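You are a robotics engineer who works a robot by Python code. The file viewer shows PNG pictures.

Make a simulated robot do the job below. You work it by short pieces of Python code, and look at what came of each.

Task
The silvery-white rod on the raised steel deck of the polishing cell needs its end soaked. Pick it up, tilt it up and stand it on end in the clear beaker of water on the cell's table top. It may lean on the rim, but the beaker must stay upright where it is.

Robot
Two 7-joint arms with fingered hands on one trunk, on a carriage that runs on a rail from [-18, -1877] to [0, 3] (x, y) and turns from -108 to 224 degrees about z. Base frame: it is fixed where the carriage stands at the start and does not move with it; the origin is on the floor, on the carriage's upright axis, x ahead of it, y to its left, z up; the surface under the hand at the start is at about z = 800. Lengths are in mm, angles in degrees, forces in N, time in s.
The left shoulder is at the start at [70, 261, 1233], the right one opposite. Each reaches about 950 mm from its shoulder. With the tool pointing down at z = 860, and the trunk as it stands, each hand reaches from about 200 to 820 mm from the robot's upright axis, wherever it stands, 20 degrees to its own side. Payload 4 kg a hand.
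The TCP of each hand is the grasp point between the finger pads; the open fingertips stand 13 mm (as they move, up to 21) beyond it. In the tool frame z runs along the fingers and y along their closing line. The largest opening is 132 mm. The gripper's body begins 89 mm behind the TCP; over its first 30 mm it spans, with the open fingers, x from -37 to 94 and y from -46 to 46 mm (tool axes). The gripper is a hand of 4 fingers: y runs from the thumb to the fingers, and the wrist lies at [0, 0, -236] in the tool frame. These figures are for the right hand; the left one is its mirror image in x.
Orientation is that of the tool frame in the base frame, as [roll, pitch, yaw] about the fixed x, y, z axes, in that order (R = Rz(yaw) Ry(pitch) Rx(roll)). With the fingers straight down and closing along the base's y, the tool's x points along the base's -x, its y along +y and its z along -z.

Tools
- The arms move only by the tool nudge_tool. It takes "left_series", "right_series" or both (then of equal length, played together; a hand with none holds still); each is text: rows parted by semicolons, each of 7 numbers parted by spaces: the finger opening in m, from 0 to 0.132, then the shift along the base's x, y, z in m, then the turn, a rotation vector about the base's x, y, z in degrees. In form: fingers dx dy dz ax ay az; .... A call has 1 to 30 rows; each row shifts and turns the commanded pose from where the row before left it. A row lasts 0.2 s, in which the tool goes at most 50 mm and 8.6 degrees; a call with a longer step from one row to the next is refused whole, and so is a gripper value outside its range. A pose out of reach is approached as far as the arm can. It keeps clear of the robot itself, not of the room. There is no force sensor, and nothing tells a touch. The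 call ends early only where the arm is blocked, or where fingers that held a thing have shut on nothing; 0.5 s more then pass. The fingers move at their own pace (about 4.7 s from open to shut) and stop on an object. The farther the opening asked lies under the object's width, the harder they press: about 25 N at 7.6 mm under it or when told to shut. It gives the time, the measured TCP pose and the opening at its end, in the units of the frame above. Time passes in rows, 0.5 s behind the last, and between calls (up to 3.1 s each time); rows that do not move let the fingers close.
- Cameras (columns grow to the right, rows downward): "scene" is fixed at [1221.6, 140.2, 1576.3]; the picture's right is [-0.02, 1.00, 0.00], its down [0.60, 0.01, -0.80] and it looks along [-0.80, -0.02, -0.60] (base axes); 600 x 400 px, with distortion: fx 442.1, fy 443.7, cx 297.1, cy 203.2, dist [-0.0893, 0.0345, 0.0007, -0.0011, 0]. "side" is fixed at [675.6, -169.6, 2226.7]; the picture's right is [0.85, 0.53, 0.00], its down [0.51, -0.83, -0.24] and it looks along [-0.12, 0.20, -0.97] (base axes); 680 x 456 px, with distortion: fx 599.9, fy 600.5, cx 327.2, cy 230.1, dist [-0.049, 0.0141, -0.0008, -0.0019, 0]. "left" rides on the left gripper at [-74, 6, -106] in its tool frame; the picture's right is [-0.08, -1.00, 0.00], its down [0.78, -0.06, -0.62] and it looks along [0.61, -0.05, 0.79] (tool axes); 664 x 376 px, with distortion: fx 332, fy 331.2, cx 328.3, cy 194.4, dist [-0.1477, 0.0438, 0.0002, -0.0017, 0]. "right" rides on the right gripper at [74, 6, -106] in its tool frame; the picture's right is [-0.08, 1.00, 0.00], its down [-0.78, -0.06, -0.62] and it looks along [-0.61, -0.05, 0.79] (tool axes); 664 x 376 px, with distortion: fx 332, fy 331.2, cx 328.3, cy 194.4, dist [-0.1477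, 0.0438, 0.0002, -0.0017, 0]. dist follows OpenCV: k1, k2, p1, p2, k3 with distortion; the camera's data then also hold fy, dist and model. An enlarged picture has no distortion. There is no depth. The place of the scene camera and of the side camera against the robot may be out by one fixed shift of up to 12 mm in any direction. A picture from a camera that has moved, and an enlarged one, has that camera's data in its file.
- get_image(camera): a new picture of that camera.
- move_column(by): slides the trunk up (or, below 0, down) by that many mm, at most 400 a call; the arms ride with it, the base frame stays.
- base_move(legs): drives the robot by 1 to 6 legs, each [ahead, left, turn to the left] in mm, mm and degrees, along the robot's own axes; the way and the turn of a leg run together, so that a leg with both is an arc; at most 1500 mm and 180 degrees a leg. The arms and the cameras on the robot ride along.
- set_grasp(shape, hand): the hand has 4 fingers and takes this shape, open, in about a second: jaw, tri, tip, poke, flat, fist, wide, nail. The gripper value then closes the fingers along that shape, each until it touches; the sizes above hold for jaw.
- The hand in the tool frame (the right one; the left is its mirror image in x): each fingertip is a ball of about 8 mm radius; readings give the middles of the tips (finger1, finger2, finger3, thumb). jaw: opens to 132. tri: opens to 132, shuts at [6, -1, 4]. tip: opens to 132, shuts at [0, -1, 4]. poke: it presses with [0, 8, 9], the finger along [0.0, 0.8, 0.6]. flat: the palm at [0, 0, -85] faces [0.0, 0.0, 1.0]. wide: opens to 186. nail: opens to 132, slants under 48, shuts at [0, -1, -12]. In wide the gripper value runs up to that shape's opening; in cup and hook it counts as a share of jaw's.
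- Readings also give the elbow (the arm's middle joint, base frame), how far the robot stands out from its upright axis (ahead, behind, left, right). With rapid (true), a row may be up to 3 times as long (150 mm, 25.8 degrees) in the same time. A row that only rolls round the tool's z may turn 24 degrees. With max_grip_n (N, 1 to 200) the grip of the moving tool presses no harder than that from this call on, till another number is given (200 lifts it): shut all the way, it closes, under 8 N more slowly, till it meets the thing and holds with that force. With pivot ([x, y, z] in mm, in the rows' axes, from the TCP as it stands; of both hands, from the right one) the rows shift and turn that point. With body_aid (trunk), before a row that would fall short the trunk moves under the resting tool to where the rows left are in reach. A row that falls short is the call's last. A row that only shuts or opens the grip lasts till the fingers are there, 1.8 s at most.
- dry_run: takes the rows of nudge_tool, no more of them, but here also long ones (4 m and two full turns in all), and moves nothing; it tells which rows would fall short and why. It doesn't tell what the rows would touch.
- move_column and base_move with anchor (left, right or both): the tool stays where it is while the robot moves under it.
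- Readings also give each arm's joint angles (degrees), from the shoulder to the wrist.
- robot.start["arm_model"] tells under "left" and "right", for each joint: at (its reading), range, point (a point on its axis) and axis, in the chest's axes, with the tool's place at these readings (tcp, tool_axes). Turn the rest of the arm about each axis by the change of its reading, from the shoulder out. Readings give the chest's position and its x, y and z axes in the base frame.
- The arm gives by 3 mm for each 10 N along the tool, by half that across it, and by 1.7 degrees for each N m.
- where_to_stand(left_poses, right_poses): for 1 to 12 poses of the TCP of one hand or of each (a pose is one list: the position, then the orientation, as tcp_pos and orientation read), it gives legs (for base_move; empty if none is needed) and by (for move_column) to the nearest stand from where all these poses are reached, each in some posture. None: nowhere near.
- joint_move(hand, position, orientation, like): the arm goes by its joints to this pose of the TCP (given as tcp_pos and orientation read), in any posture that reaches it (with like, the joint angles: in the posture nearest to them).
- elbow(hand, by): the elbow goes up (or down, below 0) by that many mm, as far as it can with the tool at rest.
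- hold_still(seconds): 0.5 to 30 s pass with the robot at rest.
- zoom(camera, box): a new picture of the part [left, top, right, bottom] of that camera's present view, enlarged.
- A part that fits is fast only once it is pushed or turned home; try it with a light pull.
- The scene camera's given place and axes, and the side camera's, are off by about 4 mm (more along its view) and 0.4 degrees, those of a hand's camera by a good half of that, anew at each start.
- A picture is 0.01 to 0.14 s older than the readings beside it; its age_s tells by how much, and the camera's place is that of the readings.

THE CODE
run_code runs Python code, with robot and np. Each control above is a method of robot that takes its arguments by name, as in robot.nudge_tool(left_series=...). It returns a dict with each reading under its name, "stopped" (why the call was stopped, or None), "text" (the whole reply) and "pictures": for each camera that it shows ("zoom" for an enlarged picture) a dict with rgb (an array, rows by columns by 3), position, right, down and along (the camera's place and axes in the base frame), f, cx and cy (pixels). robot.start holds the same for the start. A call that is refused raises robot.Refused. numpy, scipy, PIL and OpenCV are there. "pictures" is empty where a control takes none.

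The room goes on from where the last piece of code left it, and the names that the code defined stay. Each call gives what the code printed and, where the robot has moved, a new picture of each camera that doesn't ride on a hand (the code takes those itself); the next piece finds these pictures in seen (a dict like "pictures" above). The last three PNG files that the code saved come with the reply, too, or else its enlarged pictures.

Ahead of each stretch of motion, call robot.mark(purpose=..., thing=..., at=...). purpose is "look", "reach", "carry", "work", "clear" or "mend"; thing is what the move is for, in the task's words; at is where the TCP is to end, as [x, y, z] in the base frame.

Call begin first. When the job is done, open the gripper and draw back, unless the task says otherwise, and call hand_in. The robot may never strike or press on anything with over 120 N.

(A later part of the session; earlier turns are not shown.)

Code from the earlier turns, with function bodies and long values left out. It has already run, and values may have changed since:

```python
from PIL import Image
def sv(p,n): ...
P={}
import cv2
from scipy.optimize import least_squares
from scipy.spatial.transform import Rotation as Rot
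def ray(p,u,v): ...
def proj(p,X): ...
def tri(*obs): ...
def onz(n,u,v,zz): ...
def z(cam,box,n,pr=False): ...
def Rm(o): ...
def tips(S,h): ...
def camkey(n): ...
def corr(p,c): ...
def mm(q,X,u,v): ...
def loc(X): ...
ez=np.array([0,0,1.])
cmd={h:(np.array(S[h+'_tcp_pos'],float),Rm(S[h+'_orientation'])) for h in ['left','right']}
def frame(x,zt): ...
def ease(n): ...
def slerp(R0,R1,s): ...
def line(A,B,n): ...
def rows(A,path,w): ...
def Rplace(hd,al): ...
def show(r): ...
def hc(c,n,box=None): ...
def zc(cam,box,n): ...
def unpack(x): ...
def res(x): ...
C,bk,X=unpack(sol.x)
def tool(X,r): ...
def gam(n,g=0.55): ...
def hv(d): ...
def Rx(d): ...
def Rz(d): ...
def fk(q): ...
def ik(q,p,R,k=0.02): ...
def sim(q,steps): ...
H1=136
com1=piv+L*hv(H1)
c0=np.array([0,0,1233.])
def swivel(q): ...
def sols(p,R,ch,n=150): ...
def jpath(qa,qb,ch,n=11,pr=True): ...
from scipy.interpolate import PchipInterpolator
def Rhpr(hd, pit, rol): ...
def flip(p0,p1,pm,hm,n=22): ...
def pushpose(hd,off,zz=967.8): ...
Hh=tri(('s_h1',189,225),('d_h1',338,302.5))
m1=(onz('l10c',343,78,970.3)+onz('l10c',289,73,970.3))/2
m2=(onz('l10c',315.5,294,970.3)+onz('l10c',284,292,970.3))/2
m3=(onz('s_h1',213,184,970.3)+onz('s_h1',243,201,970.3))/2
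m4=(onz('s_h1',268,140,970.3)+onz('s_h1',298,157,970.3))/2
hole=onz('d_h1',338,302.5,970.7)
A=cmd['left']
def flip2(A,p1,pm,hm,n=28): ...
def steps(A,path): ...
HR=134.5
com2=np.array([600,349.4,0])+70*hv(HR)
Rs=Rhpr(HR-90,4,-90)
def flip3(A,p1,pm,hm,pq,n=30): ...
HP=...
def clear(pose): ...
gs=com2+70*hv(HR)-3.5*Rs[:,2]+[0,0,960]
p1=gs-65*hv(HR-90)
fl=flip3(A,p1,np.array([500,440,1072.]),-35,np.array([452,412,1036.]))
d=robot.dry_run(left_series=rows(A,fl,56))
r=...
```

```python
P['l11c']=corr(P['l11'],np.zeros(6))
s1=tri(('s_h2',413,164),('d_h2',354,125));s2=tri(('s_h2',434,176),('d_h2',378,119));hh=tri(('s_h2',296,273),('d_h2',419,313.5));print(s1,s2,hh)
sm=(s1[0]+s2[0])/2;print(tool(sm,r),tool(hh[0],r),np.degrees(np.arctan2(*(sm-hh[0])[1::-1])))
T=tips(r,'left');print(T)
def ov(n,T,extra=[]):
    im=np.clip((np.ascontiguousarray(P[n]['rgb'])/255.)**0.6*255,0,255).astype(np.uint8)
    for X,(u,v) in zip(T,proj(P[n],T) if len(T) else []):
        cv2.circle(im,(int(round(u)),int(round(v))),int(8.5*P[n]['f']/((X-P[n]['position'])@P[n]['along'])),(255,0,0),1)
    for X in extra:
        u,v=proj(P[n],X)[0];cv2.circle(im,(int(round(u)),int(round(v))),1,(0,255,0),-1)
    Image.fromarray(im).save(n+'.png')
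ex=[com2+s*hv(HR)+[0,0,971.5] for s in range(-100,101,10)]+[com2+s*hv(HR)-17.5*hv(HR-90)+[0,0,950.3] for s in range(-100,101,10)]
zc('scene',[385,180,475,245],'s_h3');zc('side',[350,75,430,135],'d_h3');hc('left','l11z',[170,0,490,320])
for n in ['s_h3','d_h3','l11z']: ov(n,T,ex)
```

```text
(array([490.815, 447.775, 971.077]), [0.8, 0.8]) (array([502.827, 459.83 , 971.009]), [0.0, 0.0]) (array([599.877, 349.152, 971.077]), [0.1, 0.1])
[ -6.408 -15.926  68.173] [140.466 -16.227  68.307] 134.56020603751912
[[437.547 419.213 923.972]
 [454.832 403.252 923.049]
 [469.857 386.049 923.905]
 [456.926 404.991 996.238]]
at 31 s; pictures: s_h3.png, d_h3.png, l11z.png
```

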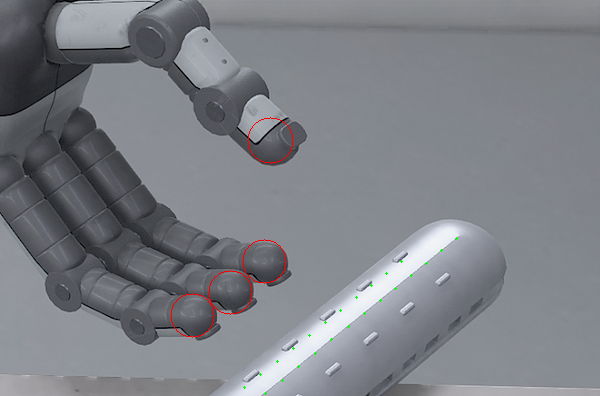

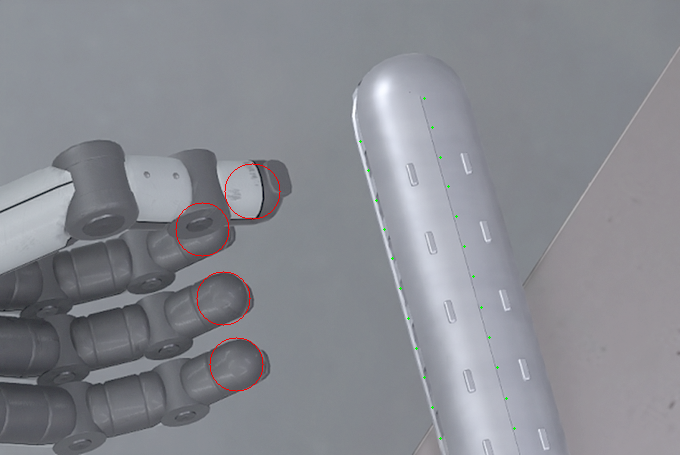

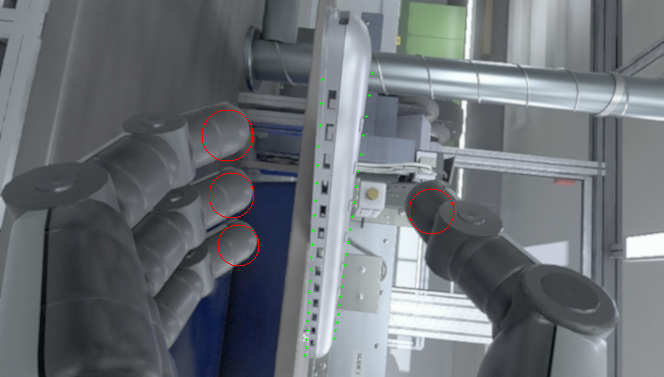

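```python
A=cmd['left'];B=(A[0]+65.1*hv(HR-90)+[0,0,1.3],A[1])
robot.mark(purpose='reach',thing='silvery-white rod',at=[float(v) for v in B[0].round(1)])
path=line(A,B,7)
r=robot.nudge_tool(left_series=rows(A,path,[52,48,44,44,44,44,44]));cmd['left']=B;show(r);r12=r
T=tips(r,'left');print(T,(T-com2)@hv(HR-90))
zc('scene',[405,185,495,250],'s_h4');zc('side',[360,75,440,135],'d_h4');hc('left','l12')
for n in ['s_h4','d_h4','l12']: ov(n,T,ex)
```

```text
stopped None
time 32.8
left_tcp_pos [500.2, 446.6, 962.5]
left_orientation [-93.8, 0.2, -45.6]
left_width 44.9
left_fingertips [[-22.6, 30.5, 4.1], [0.0, 30.3, 4.9], [22.7, 29.8, 4.5], [0.5, -31.1, 2.9]]
left_joint angles [11.5, 54.5, -57.0, 120.5, -45.9, -101.5, -77.9]
left_elbow [133.9, 549.0, 1001.6]
right_tcp_pos [661.7, -103.5, 1143.2]
right_elbow [435.3, -326.7, 1241.0]
chest position [-1.2, -0.9, 1231.9]
[[485.791 464.272 931.874]
 [502.184 448.692 931.942]
 [517.806 432.216 932.388]
 [504.165 449.633 993.337]] [-0.945 -0.173 -0.578  1.9  ]
at 33 s; pictures: scene, side, s_h4.png, d_h4.png, l12.png
```

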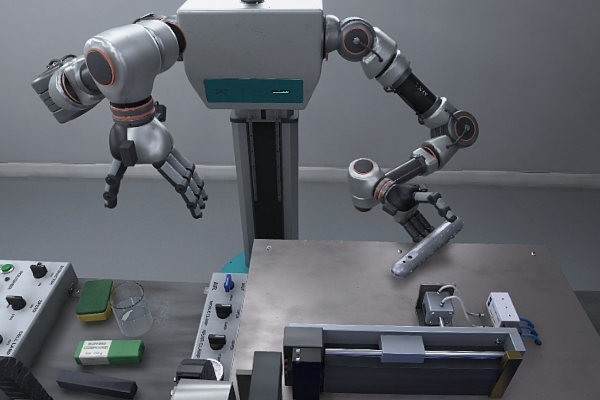

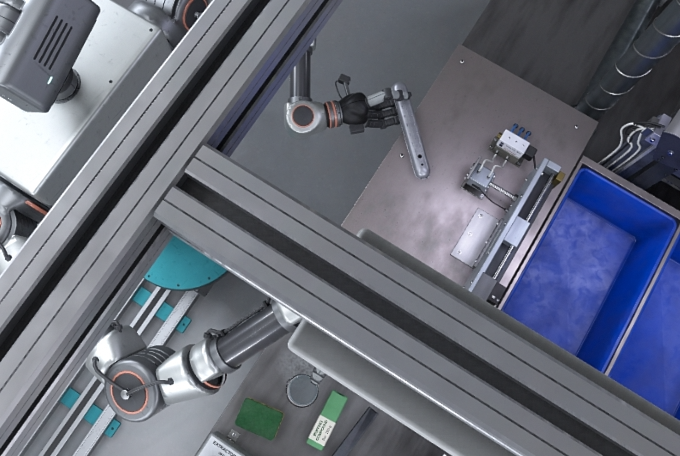

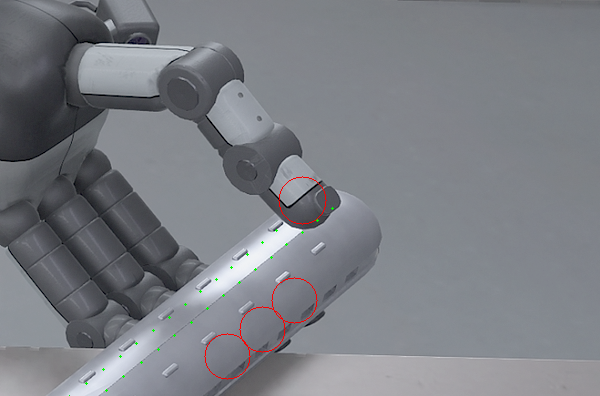

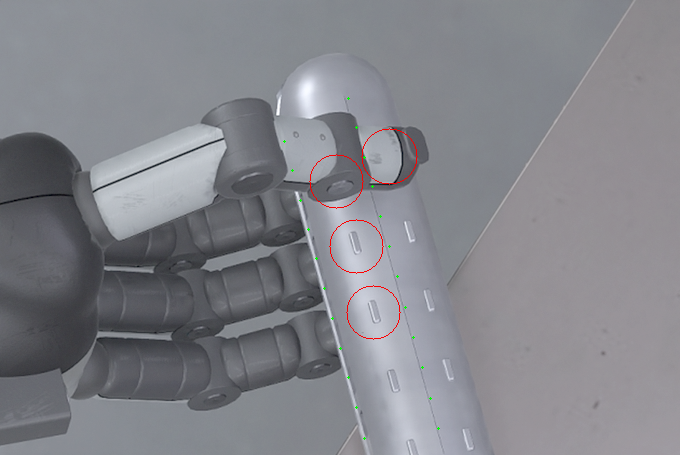

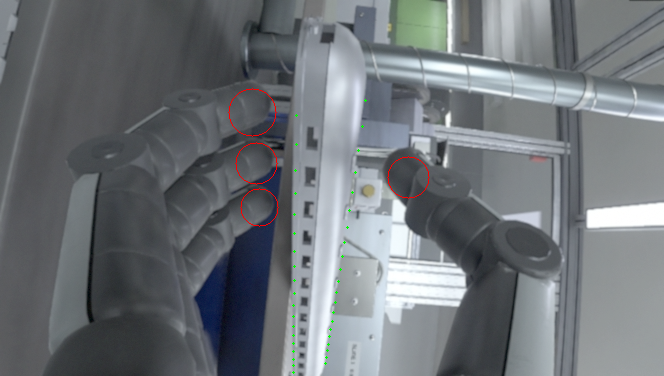

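```python
r=robot.nudge_tool(left_series='0.0 0 0 0 0 0 0',max_grip_n=20);show(r);r13=r
T=tips(r,'left');print(T,(T-com2)@hv(HR-90),r['chest axes'])
zc('scene',[375,185,505,290],'s_h5');zc('side',[350,70,460,190],'d_h5');hc('left','l13')
for n in ['s_h5','d_h5','l13']: ov(n,[],ex)
```

```text
stopped None
time 36.1
left_tcp_pos [501.0, 447.1, 962.9]
left_orientation [-93.6, 0.0, -45.6]
left_width 4.7
left_fingertips [[-23.2, -0.2, 4.0], [-0.3, -0.4, 5.1], [23.7, 1.5, 2.9], [-0.6, -14.9, 1.5]]
left_joint angles [11.6, 54.6, -57.0, 120.5, -46.0, -101.5, -77.8]
left_elbow [133.8, 547.3, 1004.6]
right_tcp_pos [661.6, -103.7, 1143.1]
right_elbow [435.3, -326.7, 1241.0]
chest position [-1.3, -1.1, 1231.9]
[[487.629 466.478 962.848]
 [504.445 450.893 962.979]
 [519.583 432.126 961.221]
 [502.318 449.231 977.676]] [1.912 2.983 0.626 0.301] [[1.0, 0.0, 0.0001], [0.0, 1.0, 0.0002], [-0.0001, -0.0002, 1.0]]
at 36 s; pictures: scene, side, s_h5.png, d_h5.png, l13.png
```

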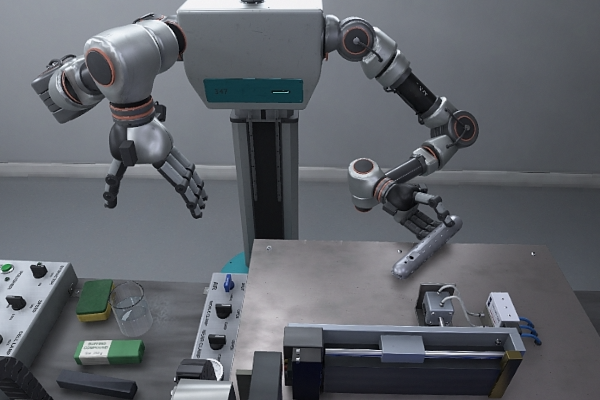

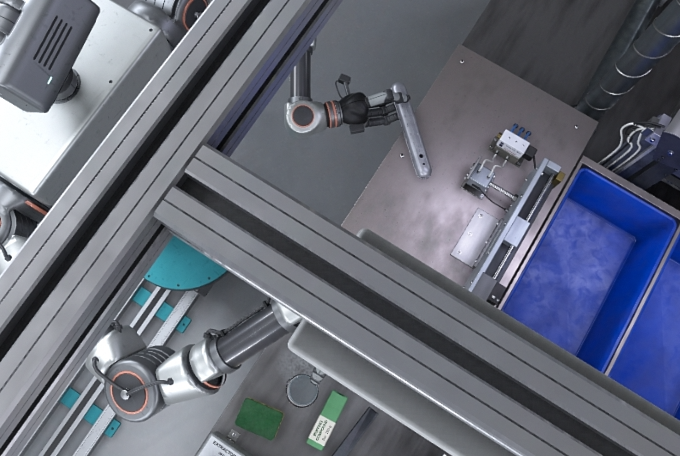

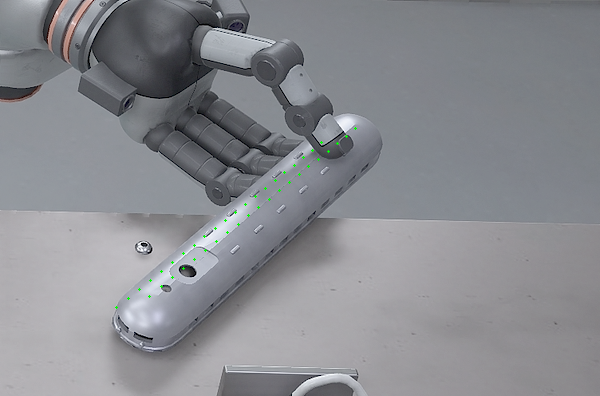

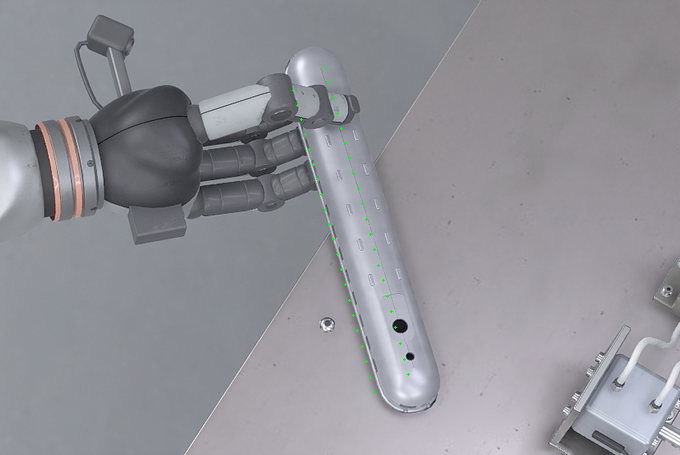

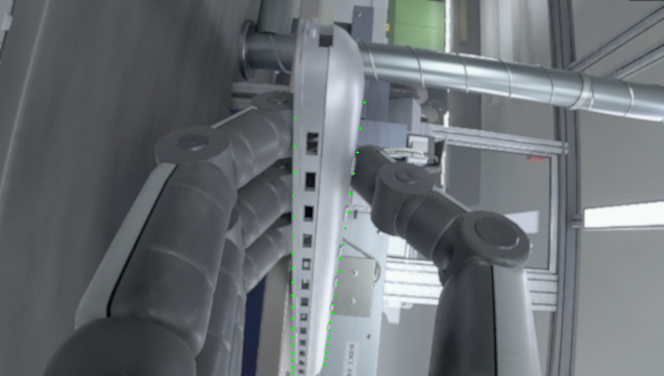

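```python
robot.mark(purpose='carry',thing='silvery-white rod',at=[644.,-178.,990.])
A=cmd['left'];B=(A[0]+[0,0,40],A[1])
path=line(A,B,7)
r=robot.nudge_tool(left_series=rows(A,path,0));cmd['left']=B;show(r);r14=r
zc('scene',[375,165,505,290],'s_h6');zc('side',[350,70,460,190],'d_h6');hc('left','l14')
```

```text
stopped None
time 37.8
left_tcp_pos [500.1, 447.6, 1001.6]
left_orientation [-93.9, 0.4, -45.8]
left_width 3.5
left_fingertips [[-22.3, -1.1, 3.7], [0.2, 1.0, 3.9], [22.6, 3.1, 2.7], [-0.6, -14.9, 1.5]]
left_joint angles [13.4, 55.9, -55.0, 125.9, -43.6, -103.4, -83.1]
left_elbow [137.6, 555.5, 1012.0]
right_tcp_pos [661.9, -103.4, 1143.0]
right_elbow [435.3, -326.7, 1241.0]
chest position [-1.0, -0.8, 1231.9]
at 38 s; pictures: scene, side, s_h6.png, d_h6.png, l14.png
```

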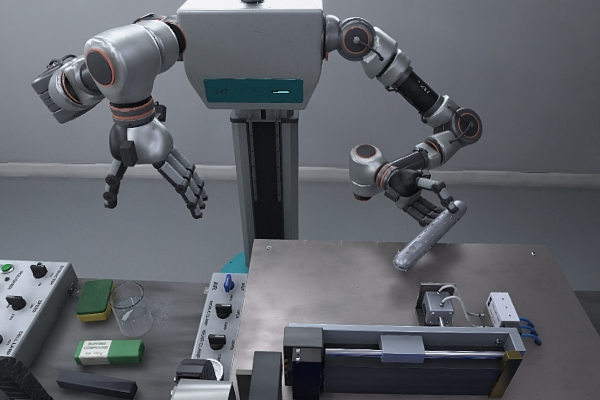

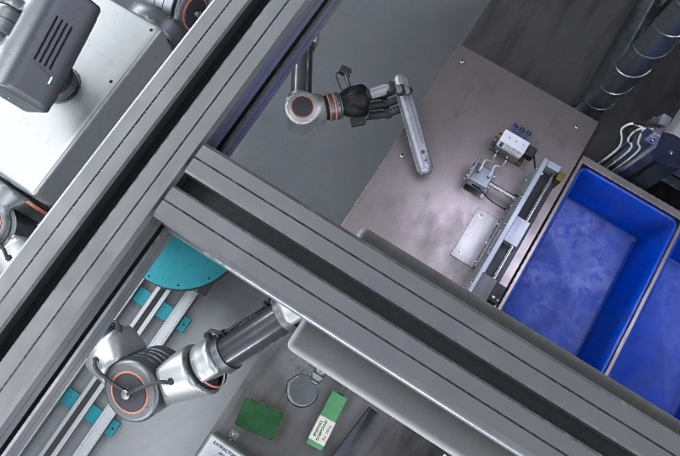

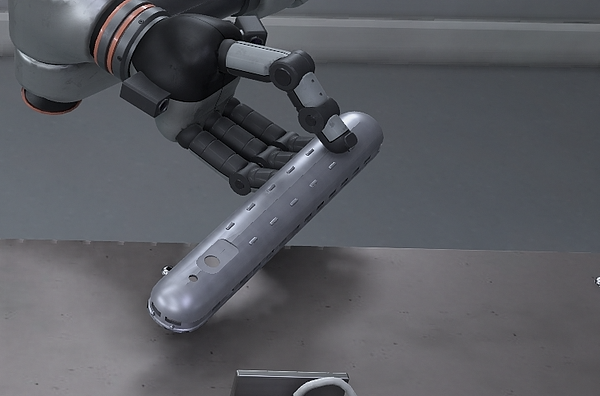

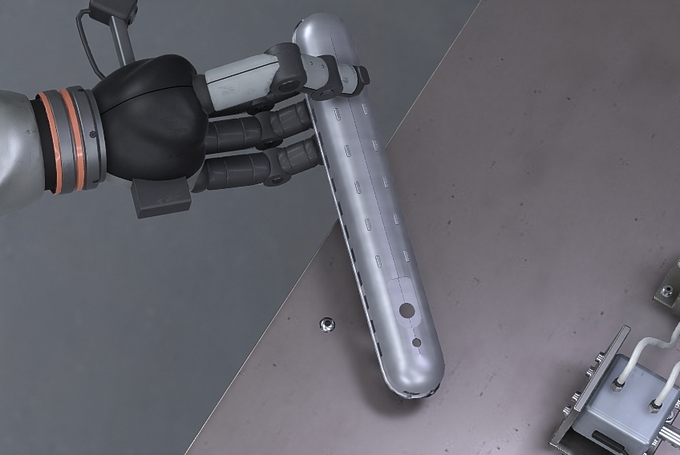

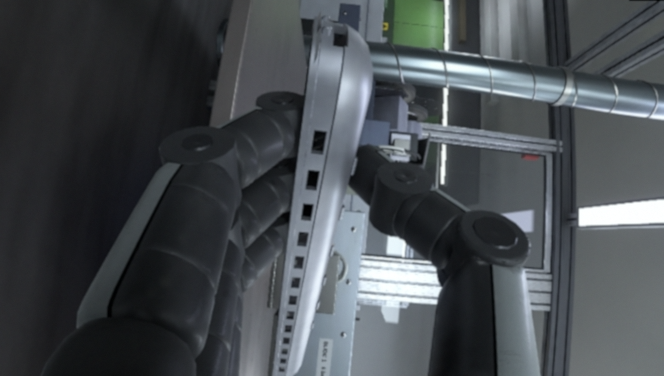

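```python
hh=tri(('s_h6',211,261),('d_h6',407,310));h2=tri(('s_h6',192.5,278),('d_h6',417,342.5));nb=tri(('s_h6',168,325),('d_h6',431,393))
sa=tri(('s_h6',310,151),('d_h6',338,115));sb=tri(('s_h6',331,165),('d_h6',366,110))
print(hh,h2,nb,sa,sb)
for k in [hh,h2,nb,sa,sb]: print(tool(k[0],r))
print(r['chest axes'])
A=cmd['left']
for hd in [20,10,0]:
    Rf=Rhpr(hd,0,-14);f=np.array([651,104,803.])-190*Rf[:,0]
    top=np.array([560,300,1180.])
    path=[(top,Rf),(f+[0,0,140],Rf),(f,Rf),(f-80*Rf[:,2],Rf)]
    print(hd,robot.dry_run(left_series=rows(A,path,0))['text'].split('\n')[0])
    sim(r['left_joint angles'],[(*A,c0)]+[(*p,c0) for p in path])
```

```text
(array([602.013, 351.196, 996.639]), [0.5, 0.5]) (array([616.75 , 337.361, 995.988]), [0.5, 0.5]) (array([638.225, 322.022, 977.377]), [0.7, 0.7]) (array([ 508.359,  430.428, 1009.814]), [0.6, 0.6]) (array([ 520.406,  442.076, 1008.114]), [0.0, 0.0])
[140.194   3.575   6.11 ]
[160.391   4.021   7.063]
[186.489  22.088  13.007]
[18.011 -7.909 -6.604]
[18.071 -7.354 10.23 ]
[[1.0, 0.0, -0.0002], [0.0, 1.0, -0.0001], [0.0002, 0.0001, 1.0]]
20 every row is in reach
[ 560.  300. 1180.] [  55.   52.  -77.  141.  -27. -104. -172.] el [ 279.  538. 1093.] wr [ 338.  219. 1180.] 0.009 101
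[ 635.  147. 1127.] [  66.   26.  -92.  116.  -25. -110. -164.] el [ 386.  399. 1088.] wr [ 413.   66. 1127.] 0.0 105
[635. 147. 987.] [  57.   25. -102.  103.  -32. -105. -149.] el [ 360.  393. 1037.] wr [413.  66. 987.] 0.0 105
[560. 120. 987.] [  51.   22. -102.  110.  -39. -115. -155.] el [ 341.  373. 1001.] wr [338.  39. 987.] 0.0 106
10 every row is in reach
[ 560.  300. 1180.] [  48.   61.  -70.  143.  -26.  -88. -171.] el [ 232.  571. 1101.] wr [ 327.  259. 1180.] 0.0 88
[ 643.  149. 1127.] [  63.   33.  -90.  120.  -26.  -97. -165.] el [ 364.  438. 1085.] wr [ 410.  108. 1127.] 0.0 89
[643. 149. 987.] [  57.   32. -103.  106.  -36.  -93. -148.] el [ 347.  431. 1048.] wr [410. 108. 987.] 0.0 93
[564. 135. 987.] [  53.   31. -105.  115.  -41. -104. -152.] el [ 332.  427. 1024.] wr [332.  94. 987.] 0.0 94
0 every row is in reach
[ 560.  300. 1180.] [  45.   71.  -68.  143.  -25.  -70. -165.] el [ 186.  603. 1134.] wr [ 324.  300. 1180.] 0.0 70
[ 651.  150. 1127.] [  61.   40.  -87.  122.  -27.  -82. -164.] el [ 340.  475. 1087.] wr [ 415.  150. 1127.] 0.0 71
[651. 150. 987.] [  56.   38. -100.  107.  -40.  -79. -146.] el [ 327.  465. 1055.] wr [415. 150. 987.] 0.0 79
[571. 150. 987.] [  53.   40. -105.  118.  -46.  -89. -149.] el [ 308.  478. 1043.] wr [335. 150. 987.] 0.0 79
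at 38 s; pictures: scene, side
```

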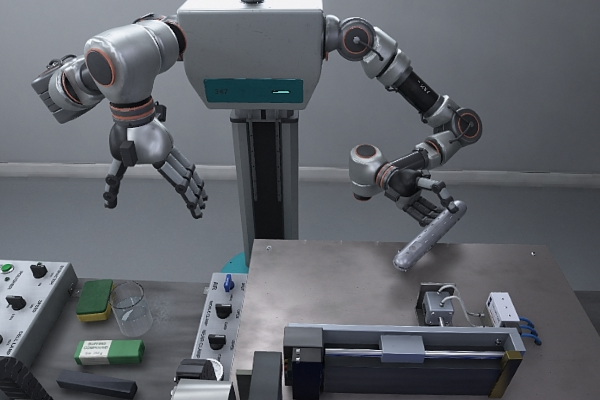

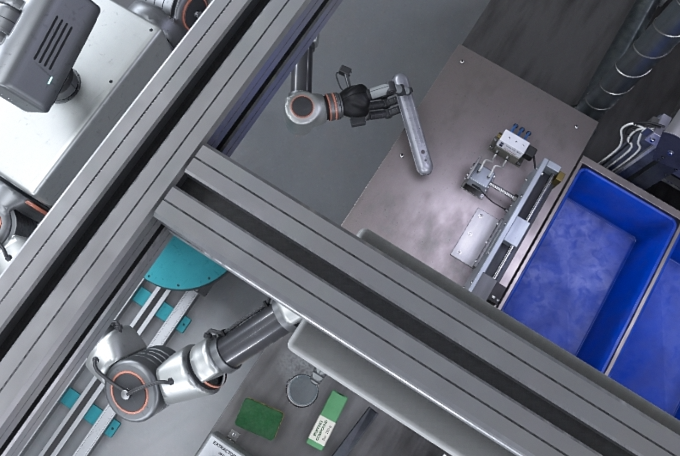

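```python
A=cmd['left'];tipT=np.array([190,22,7.])
Rf=Rhpr(0,0,-16)
t0=A[0]+A[1]@tipT;t1=np.array([650,88,982.])
path=[]
for s in ease(20):
    R=slerp(A[1],Rf,s);t=t0+(t1-t0)*s+[0,0,14*np.sin(np.pi*s)];path.append((t-R@tipT,R))
print(steps(A,path),path[-1][0])
d=robot.dry_run(left_series=rows(A,path,0));print(d['text'])
if d['text'].startswith('every row'):
    r=robot.nudge_tool(left_series=rows(A,path,0));cmd['left']=path[-1];show(r);r15=r
    hc('left','l15');zc('scene',[200,100,400,290],'s_h7')
```

```text
(np.float64(31.43524932301317), np.float64(6.4362573752142636)) [ 643.     119.223 1170.704]
every row is in reach
left fingertips at the last pose, as now bent (base frame): [[648.0, 124.0, 1193.0], [648.0, 120.0, 1171.0], [647.0, 116.0, 1148.0], [646.0, 105.0, 1175.0]]
stopped None
time 42.3
left_tcp_pos [644.0, 120.7, 1170.0]
left_orientation [-89.6, 74.0, -89.7]
left_width 3.6
left_fingertips [[-22.9, 0.4, 3.7], [0.2, 1.0, 3.9], [23.3, 1.6, 3.4], [-0.6, -14.9, 1.5]]
left_joint angles [71.8, 35.5, -92.4, 124.1, -19.7, -89.2, -161.7]
left_elbow [376.6, 452.5, 1131.0]
right_tcp_pos [662.1, -103.6, 1143.0]
right_elbow [435.3, -326.7, 1241.0]
chest position [0.1, -0.3, 1231.2]
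at 42 s; pictures: scene, side, l15.png, s_h7.png
```

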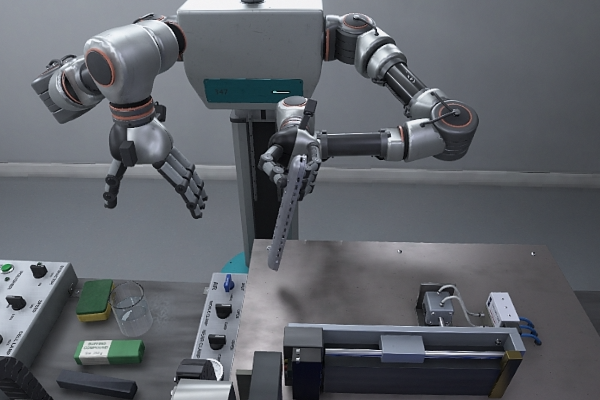

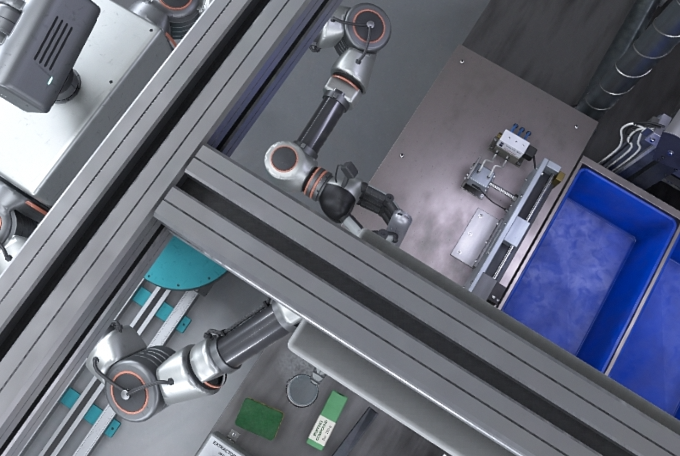

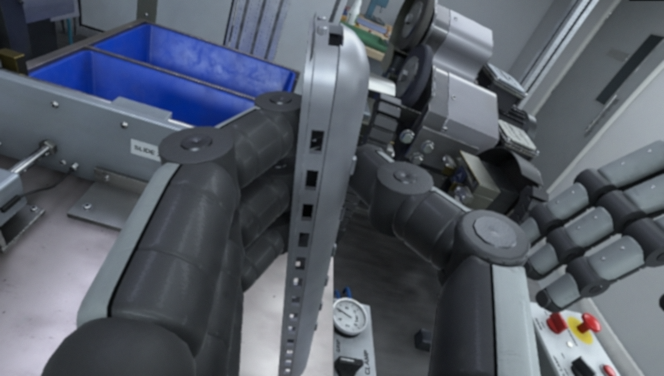

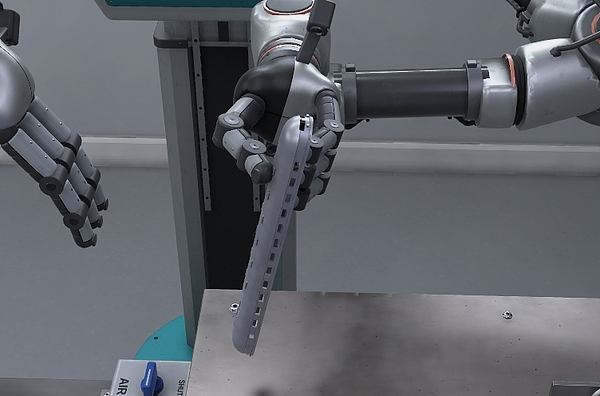

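```python
tp=onz('s_h7',249,355,986);print(tp)
shift=float(np.clip(-208-tp[1],-305,-280));print(shift)
r=robot.base_move(legs=[[0,shift,0]]);show(r);print(r['robot x, y, heading']);r16=r
hc('left','l16');zc('scene',[70,120,230,340],'s_i1');zc('side',[255,330,375,425],'d_i1')
```

```text
[657.833  89.611 986.   ]
-297.6105689634479
stopped None
time 44.9
left_tcp_pos [640.3, -178.4, 1170.9]
left_orientation [-89.7, 74.0, -89.6]
left_width 4.3
left_fingertips [[-22.9, 0.4, 3.7], [0.2, 1.0, 3.9], [23.3, 1.6, 3.4], [-0.6, -14.9, 1.5]]
left_joint angles [71.8, 35.5, -92.3, 124.1, -19.6, -89.3, -161.8]
left_elbow [371.6, 152.0, 1127.9]
right_tcp_pos [659.0, -399.9, 1144.0]
right_elbow [435.7, -623.0, 1242.0]
chest position [-3.4, -299.7, 1230.3]
[-0.7, -298.2, 0.2]
at 45 s; pictures: scene, side, l16.png, s_i1.png, d_i1.png
```

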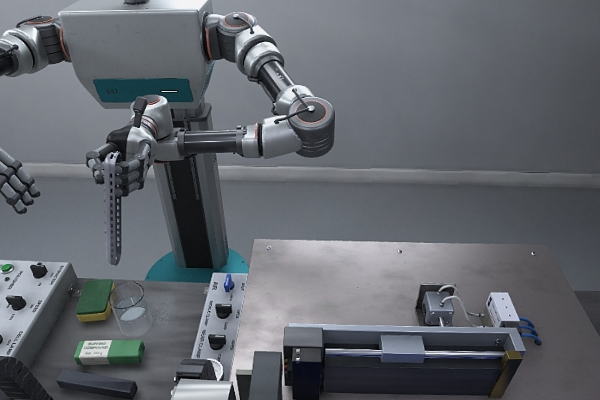

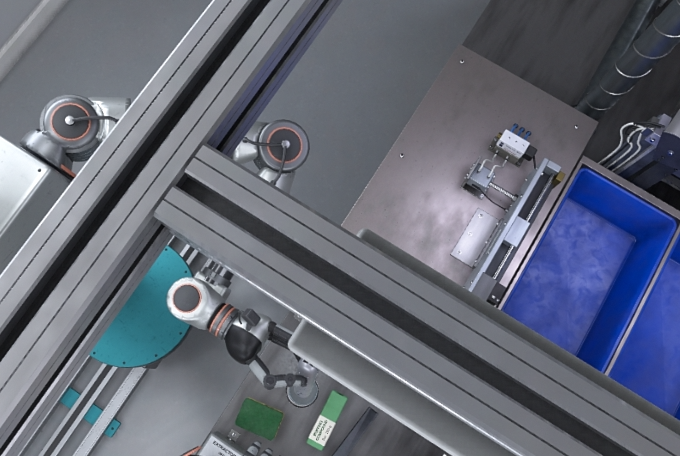

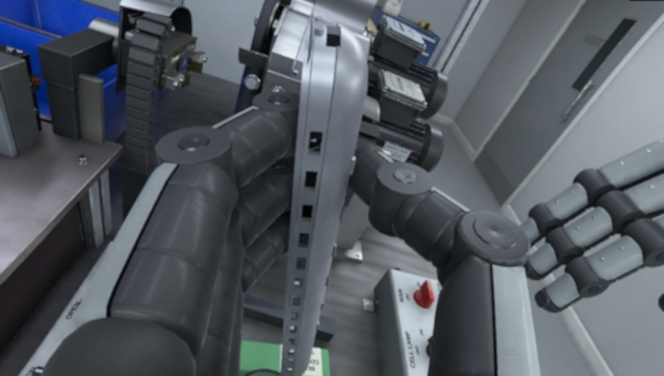

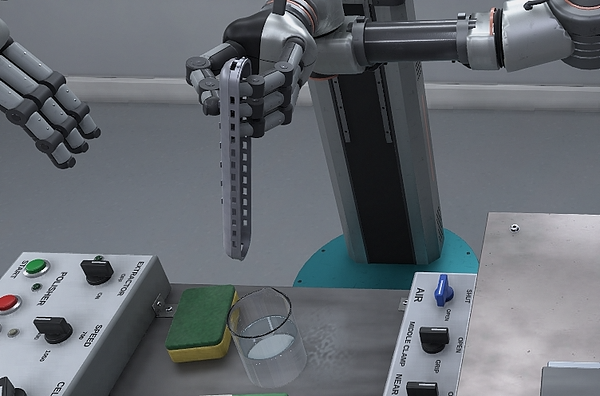

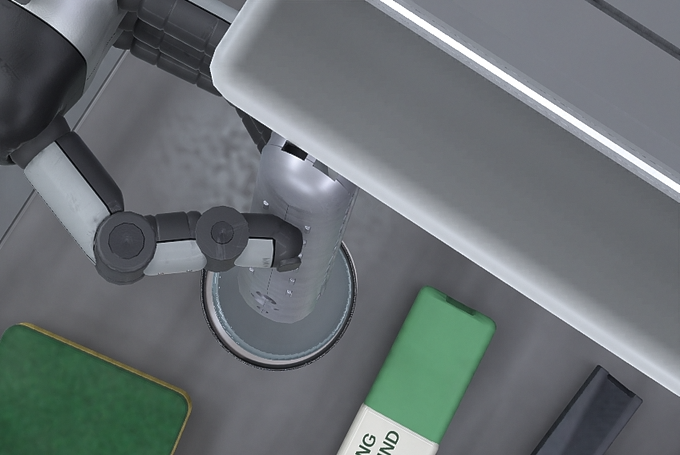

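```python
zc('scene',[85,205,155,272],'s_i2');zc('scene',[80,145,150,212],'s_i3');zc('side',[275,352,335,408],'d_i2')
for n in ['s_i2','s_i3','d_i2']: gam(n,.7)
```

```text
at 45 s; pictures: s_i2.png, s_i3.png, d_i2.png
```

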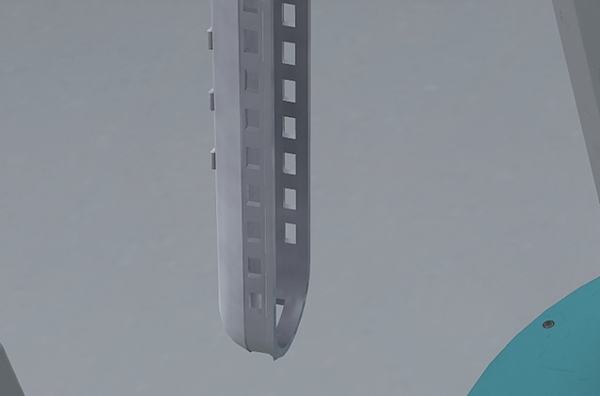

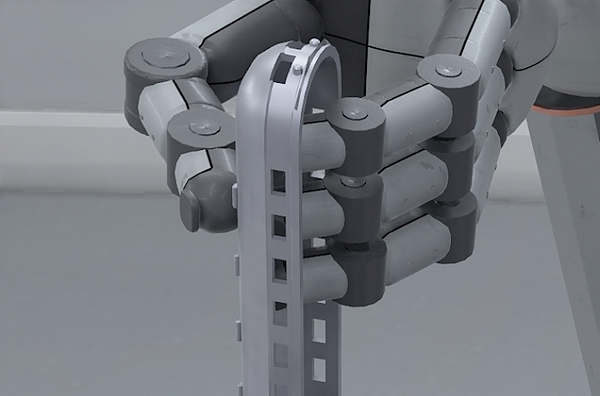

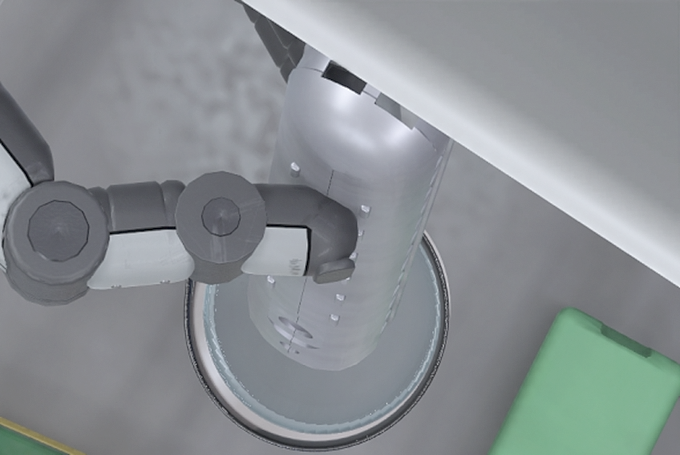

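```python
def fitrod(obs,R0,t0):
    def f(x):
        R=Rot.from_rotvec(x[3:]).as_matrix()@R0
        return np.concatenate([mm(P[n],R@np.array(m)+t0+x[:3],u,v) for n,m,u,v in obs])
    s=least_squares(f,np.zeros(6));print('rms',np.sqrt(np.mean(s.fun**2)),'sd',np.sqrt(np.diag(np.linalg.inv(s.jac.T@s.jac)))*.4*[1,1,1,57,57,57])
    return Rot.from_rotvec(s.x[3:]).as_matrix()@R0,t0+s.x[:3]
st=lambda sg,k:(8.5*sg,32.2+23.1*k,20)
obs=[('d_i2',st(-1,5),295,168),('d_i2',st(1,5),365,210),('d_i2',st(1,0),335,318),('d_i2',st(1,1),341,299),('d_i2',st(-1,0),271,281),('d_i2',(0,0,20.4),295,327),('d_i2',(0,-20,21.2),292,342),
('s_i2',st(1,0),213,160),('s_i2',st(1,1),212,101),('s_i2',st(1,2),210,40),('s_i3',st(1,5),235,196),('s_i3',st(1,4),237,265),('s_i3',st(1,3),239,331),('s_i3',(6.8,188.5,3.5),298,69),('s_i3',(-6.8,188.5,3.5),314,42)]
Rv=np.stack([[1,0,0],[0,0,1],[0,-1,0]],1).astype(float)
Rr_,tr_=fitrod(obs,Rv,np.array([648,-200,1030.]))
print(Rr_,tr_,'tip',Rr_@[0,-48.5,0]+tr_,'lean',np.degrees(np.arccos(Rr_[2,1])))
# surface model
RM=[]
for s_ in np.arange(-31,173,3.):
    for n_,h_ in [(17.5,0),(17.5,1.5),(16.5,5)]+[(16.5*np.cos(t),5+16.3*np.sin(t)) for t in np.radians([20,40,60,75,90])]: RM+=[(n_,s_,h_),(-n_,s_,h_)]
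for ph in np.radians(np.arange(0,181,10)):
    for n_,h_ in [(17.5,0),(17.5,1.5),(16.5,5)]+[(16.5*np.cos(t),5+16.3*np.sin(t)) for t in np.radians([20,40,60,75])]: RM+=[(n_*np.cos(ph),-31-n_*np.sin(ph),h_),(n_*np.cos(ph),173+n_*np.sin(ph),h_)]
RM=np.array(RM)
def gap(R,t):
    X=RM@R.T+t;m=X[:,2]<897
    return round(X[:,2].min(),1),(round(32.6-np.linalg.norm(X[m,:2]-bk[:2],axis=1).max(),1) if m.any() else None)
for n in ['s_i2','d_i2']: ov(n,[],(RM@Rr_.T+tr_)[::5])
print(tool(Rr_@[0,-48.5,0]+tr_,r))
for al in [12,14,16]:
    for y0 in [0,2,4,6,8]:
        R=Rx(-al)@Rv;t=np.array([bk[0],bk[1]+y0,803])-R@[0,-48.5,0];print(al,y0,gap(R,t),end='; ')
    print()
```

```text
rms 0.6908215537965544 sd [0.358 0.185 0.219 0.093 0.17  0.83 ]
[[ 0.999 -0.038  0.03 ]
 [ 0.037  0.218 -0.975]
 [ 0.03   0.975  0.219]] [ 648.213 -195.545 1034.727] tip [ 650.048 -206.131  987.432] lean 12.798130917850603
[184.023  23.899   9.429]
12 0 (np.float64(803.0), np.float64(6.1)); 12 2 (np.float64(803.0), np.float64(4.6)); 12 4 (np.float64(803.0), np.float64(3.0)); 12 6 (np.float64(803.0), np.float64(1.4)); 12 8 (np.float64(803.0), np.float64(-0.3)); 
14 0 (np.float64(803.0), np.float64(3.6)); 14 2 (np.float64(803.0), np.float64(2.0)); 14 4 (np.float64(803.0), np.float64(0.3)); 14 6 (np.float64(803.0), np.float64(-1.4)); 14 8 (np.float64(803.0), np.float64(-3.1)); 
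16 0 (np.float64(803.0), np.float64(1.0)); 16 2 (np.float64(803.0), np.float64(-0.7)); 16 4 (np.float64(803.0), np.float64(-2.4)); 16 6 (np.float64(803.0), np.float64(-4.2)); 16 8 (np.float64(803.0), np.float64(-5.9));
at 45 s; pictures: s_i2.png, d_i2.png
```

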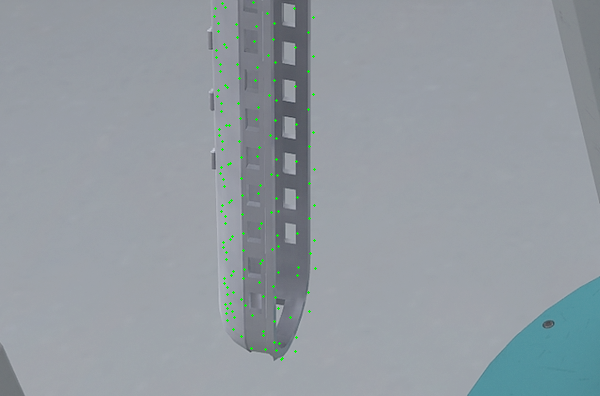

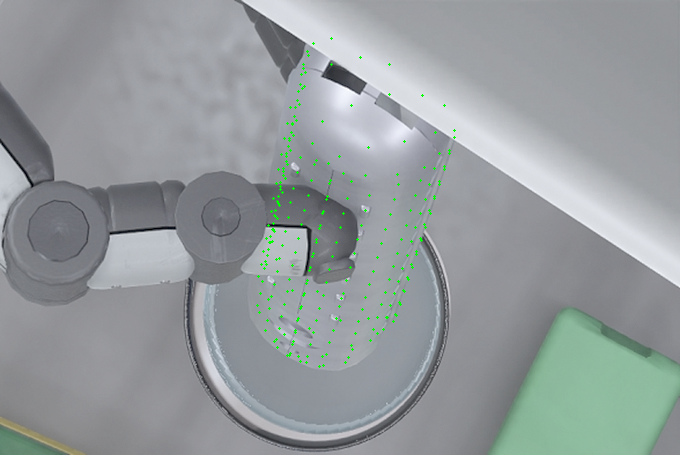

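```python
A=cmd['left'];A=(np.array(r['left_tcp_pos'],float),A[1]);cmd['left']=A
tip0=Rr_@[0,-48.5,0]+tr_
ut=Rx(-12.5)@ez;ax_=np.cross(Rr_[:,1],ut);dR=Rot.from_rotvec(ax_/np.linalg.norm(ax_)*np.arcsin(np.linalg.norm(ax_))).as_matrix()
tip1=np.array([bk[0],bk[1]+4,824.])
path=[];gp=[]
for s in ease(14):
    Q=slerp(np.eye(3),dR,min(1,s*1.3));t=tip0+(tip1-tip0)*s
    path.append((t+Q@(A[0]-tip0),Q@A[1]));gp.append(gap(Q@Rr_,t+Q@(tr_-tip0))[1])
print(gp,path[-1][0])
d=robot.dry_run(left_series=rows(A,path,0));print(d['text'])
if d['text'].startswith('every row'):
    robot.mark(purpose='carry',thing='silvery-white rod',at=[float(v) for v in (path[-1][0]-[0,0,20]).round(1)])
    r=robot.nudge_tool(left_series=rows(A,path,0));cmd['left']=path[-1];show(r);r17=r;print(r['chest axes'])
    hc('left','l17');zc('scene',[95,262,185,342],'s_j1');zc('side',[275,355,335,411],'d_j1');gam('s_j1',.7)
```

```text
[None, None, None, None, None, None, None, np.float64(14.5), np.float64(11.3), np.float64(9.5), np.float64(8.2), np.float64(6.7), np.float64(6.0), np.float64(5.6)] [ 645.29  -184.733 1007.755]
every row is in reach
left fingertips at the last pose, as now bent (base frame): [[651.0, -179.0, 1030.0], [650.0, -185.0, 1007.0], [649.0, -190.0, 985.0], [648.0, -200.0, 1012.0]]
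stopped None
time 48.0
left_tcp_pos [645.8, -184.6, 1008.1]
left_orientation [-97.3, 73.9, -97.3]
left_width 4.4
left_fingertips [[-23.3, 1.0, 3.5], [0.2, 1.0, 3.9], [23.3, 1.6, 3.4], [0.6, -13.9, 1.6]]
left_joint angles [62.1, 33.2, -103.9, 109.5, -33.1, -83.9, -146.6]
left_elbow [352.3, 138.5, 1071.3]
right_tcp_pos [658.9, -402.5, 1143.4]
right_elbow [435.7, -623.0, 1242.0]
chest position [-2.9, -300.6, 1232.0]
[[1.0, 0.0025, -0.0002], [-0.0025, 1.0, 0.0], [0.0002, 0.0, 1.0]]
at 48 s; pictures: scene, side, l17.png, d_j1.png, s_j1.png
```

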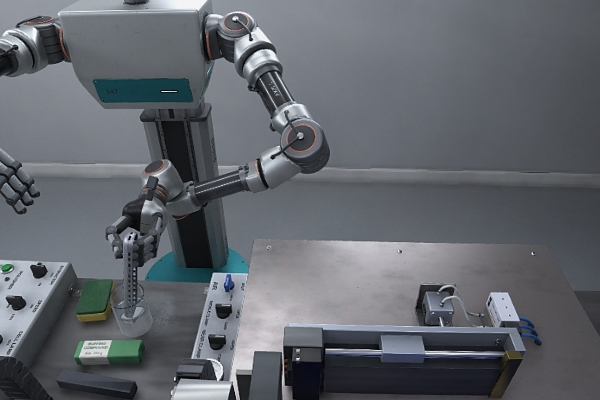

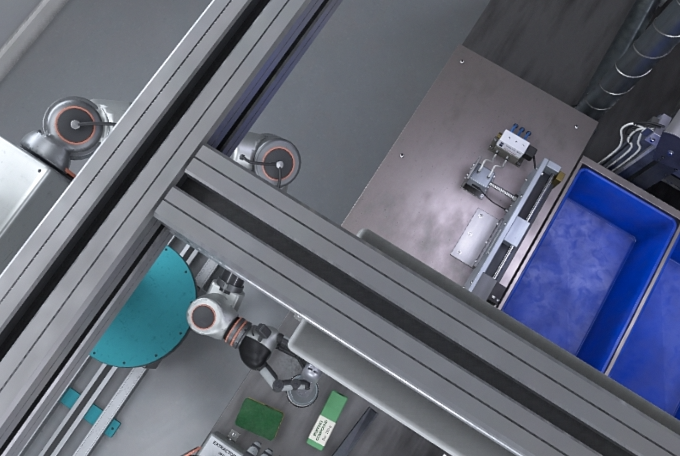

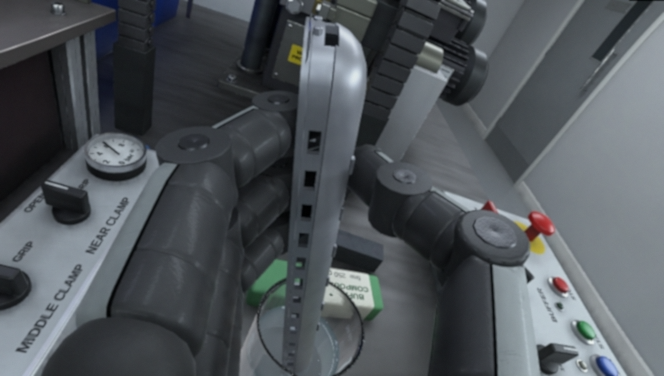

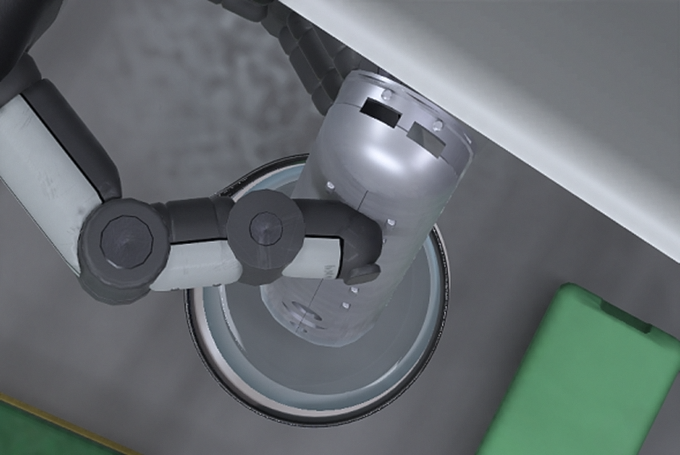

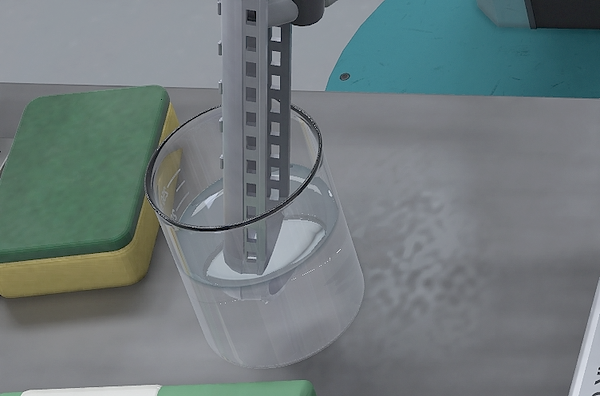

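```python
zc('scene',[95,220,175,285],'s_j2');gam('s_j2',.7)
Rr2=dR@Rr_;tr2=tip1+dR@(tr_-tip0)
for n,ms in [('d_j1',[st(-1,5),st(1,5),st(1,0),(0,0,20.4),(6.8,188.5,3.5),(-6.8,188.5,3.5)]),('s_j1',[st(1,0),st(1,1),(0,-48.5,0)]),('s_j2',[st(1,5),(6.8,188.5,3.5),(-6.8,188.5,3.5)])]:
    print(n,proj(P[n],np.array(ms)@Rr2.T+tr2).round(1).tolist())
circ=lambda zz,rr:[np.r_[bk[:2],zz]+rr*hv(t) for t in range(0,360,8)]
zc('scene',[102,280,166,340],'s_j3');ov('s_j3',[],circ(896.5,34.3)+circ(802,33.5)+[Rr2@[0,-48.5,0]+tr2])
hc('left','l17z',[230,240,400,376]);ov('l17z',[],circ(896.5,34.3))
```

```text
d_j1 [[328.3, 187.0], [388.7, 223.7], [348.5, 302.3], [310.5, 306.7], [433.7, 127.7], [384.0, 97.7]]
s_j1 [[225.8, 162.6], [224.8, 125.2], [282.6, 274.6]]
s_j2 [[227.5, 205.5], [284.4, 111.8], [297.9, 81.1]]
at 48 s; pictures: s_j2.png, s_j3.png, l17z.png
```

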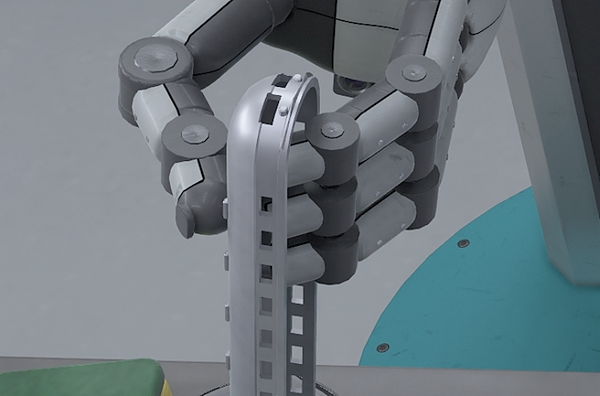

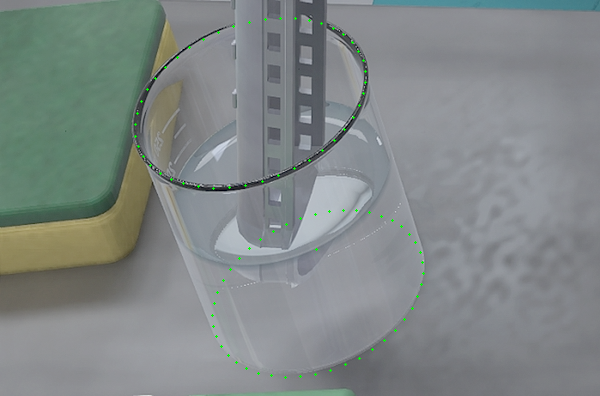

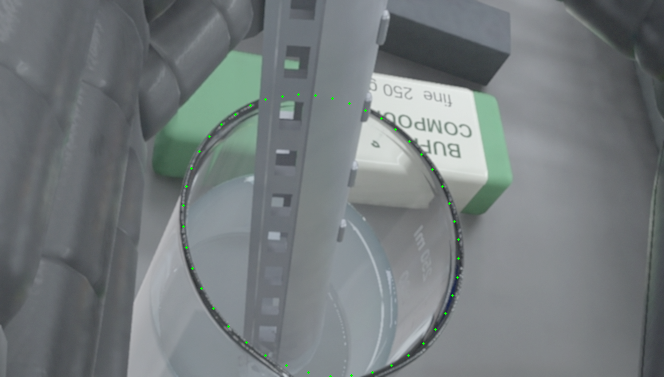

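```python
obs=[('d_j1',st(-1,5),330,186),('d_j1',st(1,5),390,222),('d_j1',st(1,0),347,305),('d_j1',st(1,1),354,290),('d_j1',(6.8,188.5,3.5),437,125),('d_j1',(-6.8,188.5,3.5),387,94),
('s_j1',st(1,0),223,162),('s_j1',st(1,1),221.5,125),('s_j1',st(1,2),220.5,87),('s_j1',st(1,3),219.5,48),('s_j2',st(1,5),225,207),('s_j2',(6.8,188.5,3.5),283,112),('s_j2',(-6.8,188.5,3.5),297,77),
('l17z',st(-1,0),342,230),('l17z',st(-1,1),352,174),('l17z',st(-1,2),365,107),('l17z',st(-1,3),382,27)]
Rr3,tr3=fitrod(obs,Rr2,tr2);tip3=Rr3@[0,-48.5,0]+tr3
print(Rr3,tip3,tip3[:2]-bk[:2],gap(Rr3,tr3),tool(tip3,r))
for dy in [0,1,2]: print(dy,gap(Rr3,tr3+[0,dy,-20]))
```

```text
rms 0.4785392820282379 sd [0.353 0.212 0.185 0.094 0.216 0.596]
[[ 0.999  0.003  0.045]
 [ 0.043  0.228 -0.973]
 [-0.014  0.974  0.227]] [ 647.295 -214.515  824.4  ] [-0.734  1.628] (np.float64(824.4), np.float64(6.9)) [184.671  21.762   8.115]
0 (np.float64(804.4), np.float64(3.6))
1 (np.float64(804.4), np.float64(2.8))
2 (np.float64(804.4), np.float64(2.0))
at 48 s; pictures: none, as the robot has not moved
```

```python
A=cmd['left'];B=(A[0]+[0.6,2.0,-20.5],A[1])
r=robot.nudge_tool(left_series=rows(A,line(A,B,6),0));cmd['left']=B;show(r);r18=r;print(r['chest axes'])
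hc('left','l18');zc('scene',[95,220,175,285],'s_k2');gam('s_k2',.7);zc('scene',[102,280,166,340],'s_k3');ov('s_k3',[],circ(896.5,34.3)+circ(802,33.5))
```

```text
stopped None
time 49.6
left_tcp_pos [648.3, -184.4, 988.3]
left_orientation [-97.0, 74.0, -97.1]
left_width 4.5
left_fingertips [[-23.3, 1.0, 3.5], [0.2, 1.0, 3.9], [23.3, 1.6, 3.4], [0.6, -13.9, 1.6]]
left_joint angles [60.6, 33.0, -104.6, 107.1, -34.9, -82.9, -144.6]
left_elbow [346.5, 139.3, 1064.9]
right_tcp_pos [658.5, -402.4, 1143.7]
right_elbow [435.7, -623.0, 1242.0]
chest position [-3.4, -300.6, 1232.1]
[[1.0, 0.0025, 0.0003], [-0.0025, 1.0, 0.0], [-0.0003, 0.0, 1.0]]
at 50 s; pictures: scene, side, l18.png, s_k2.png, s_k3.png
```

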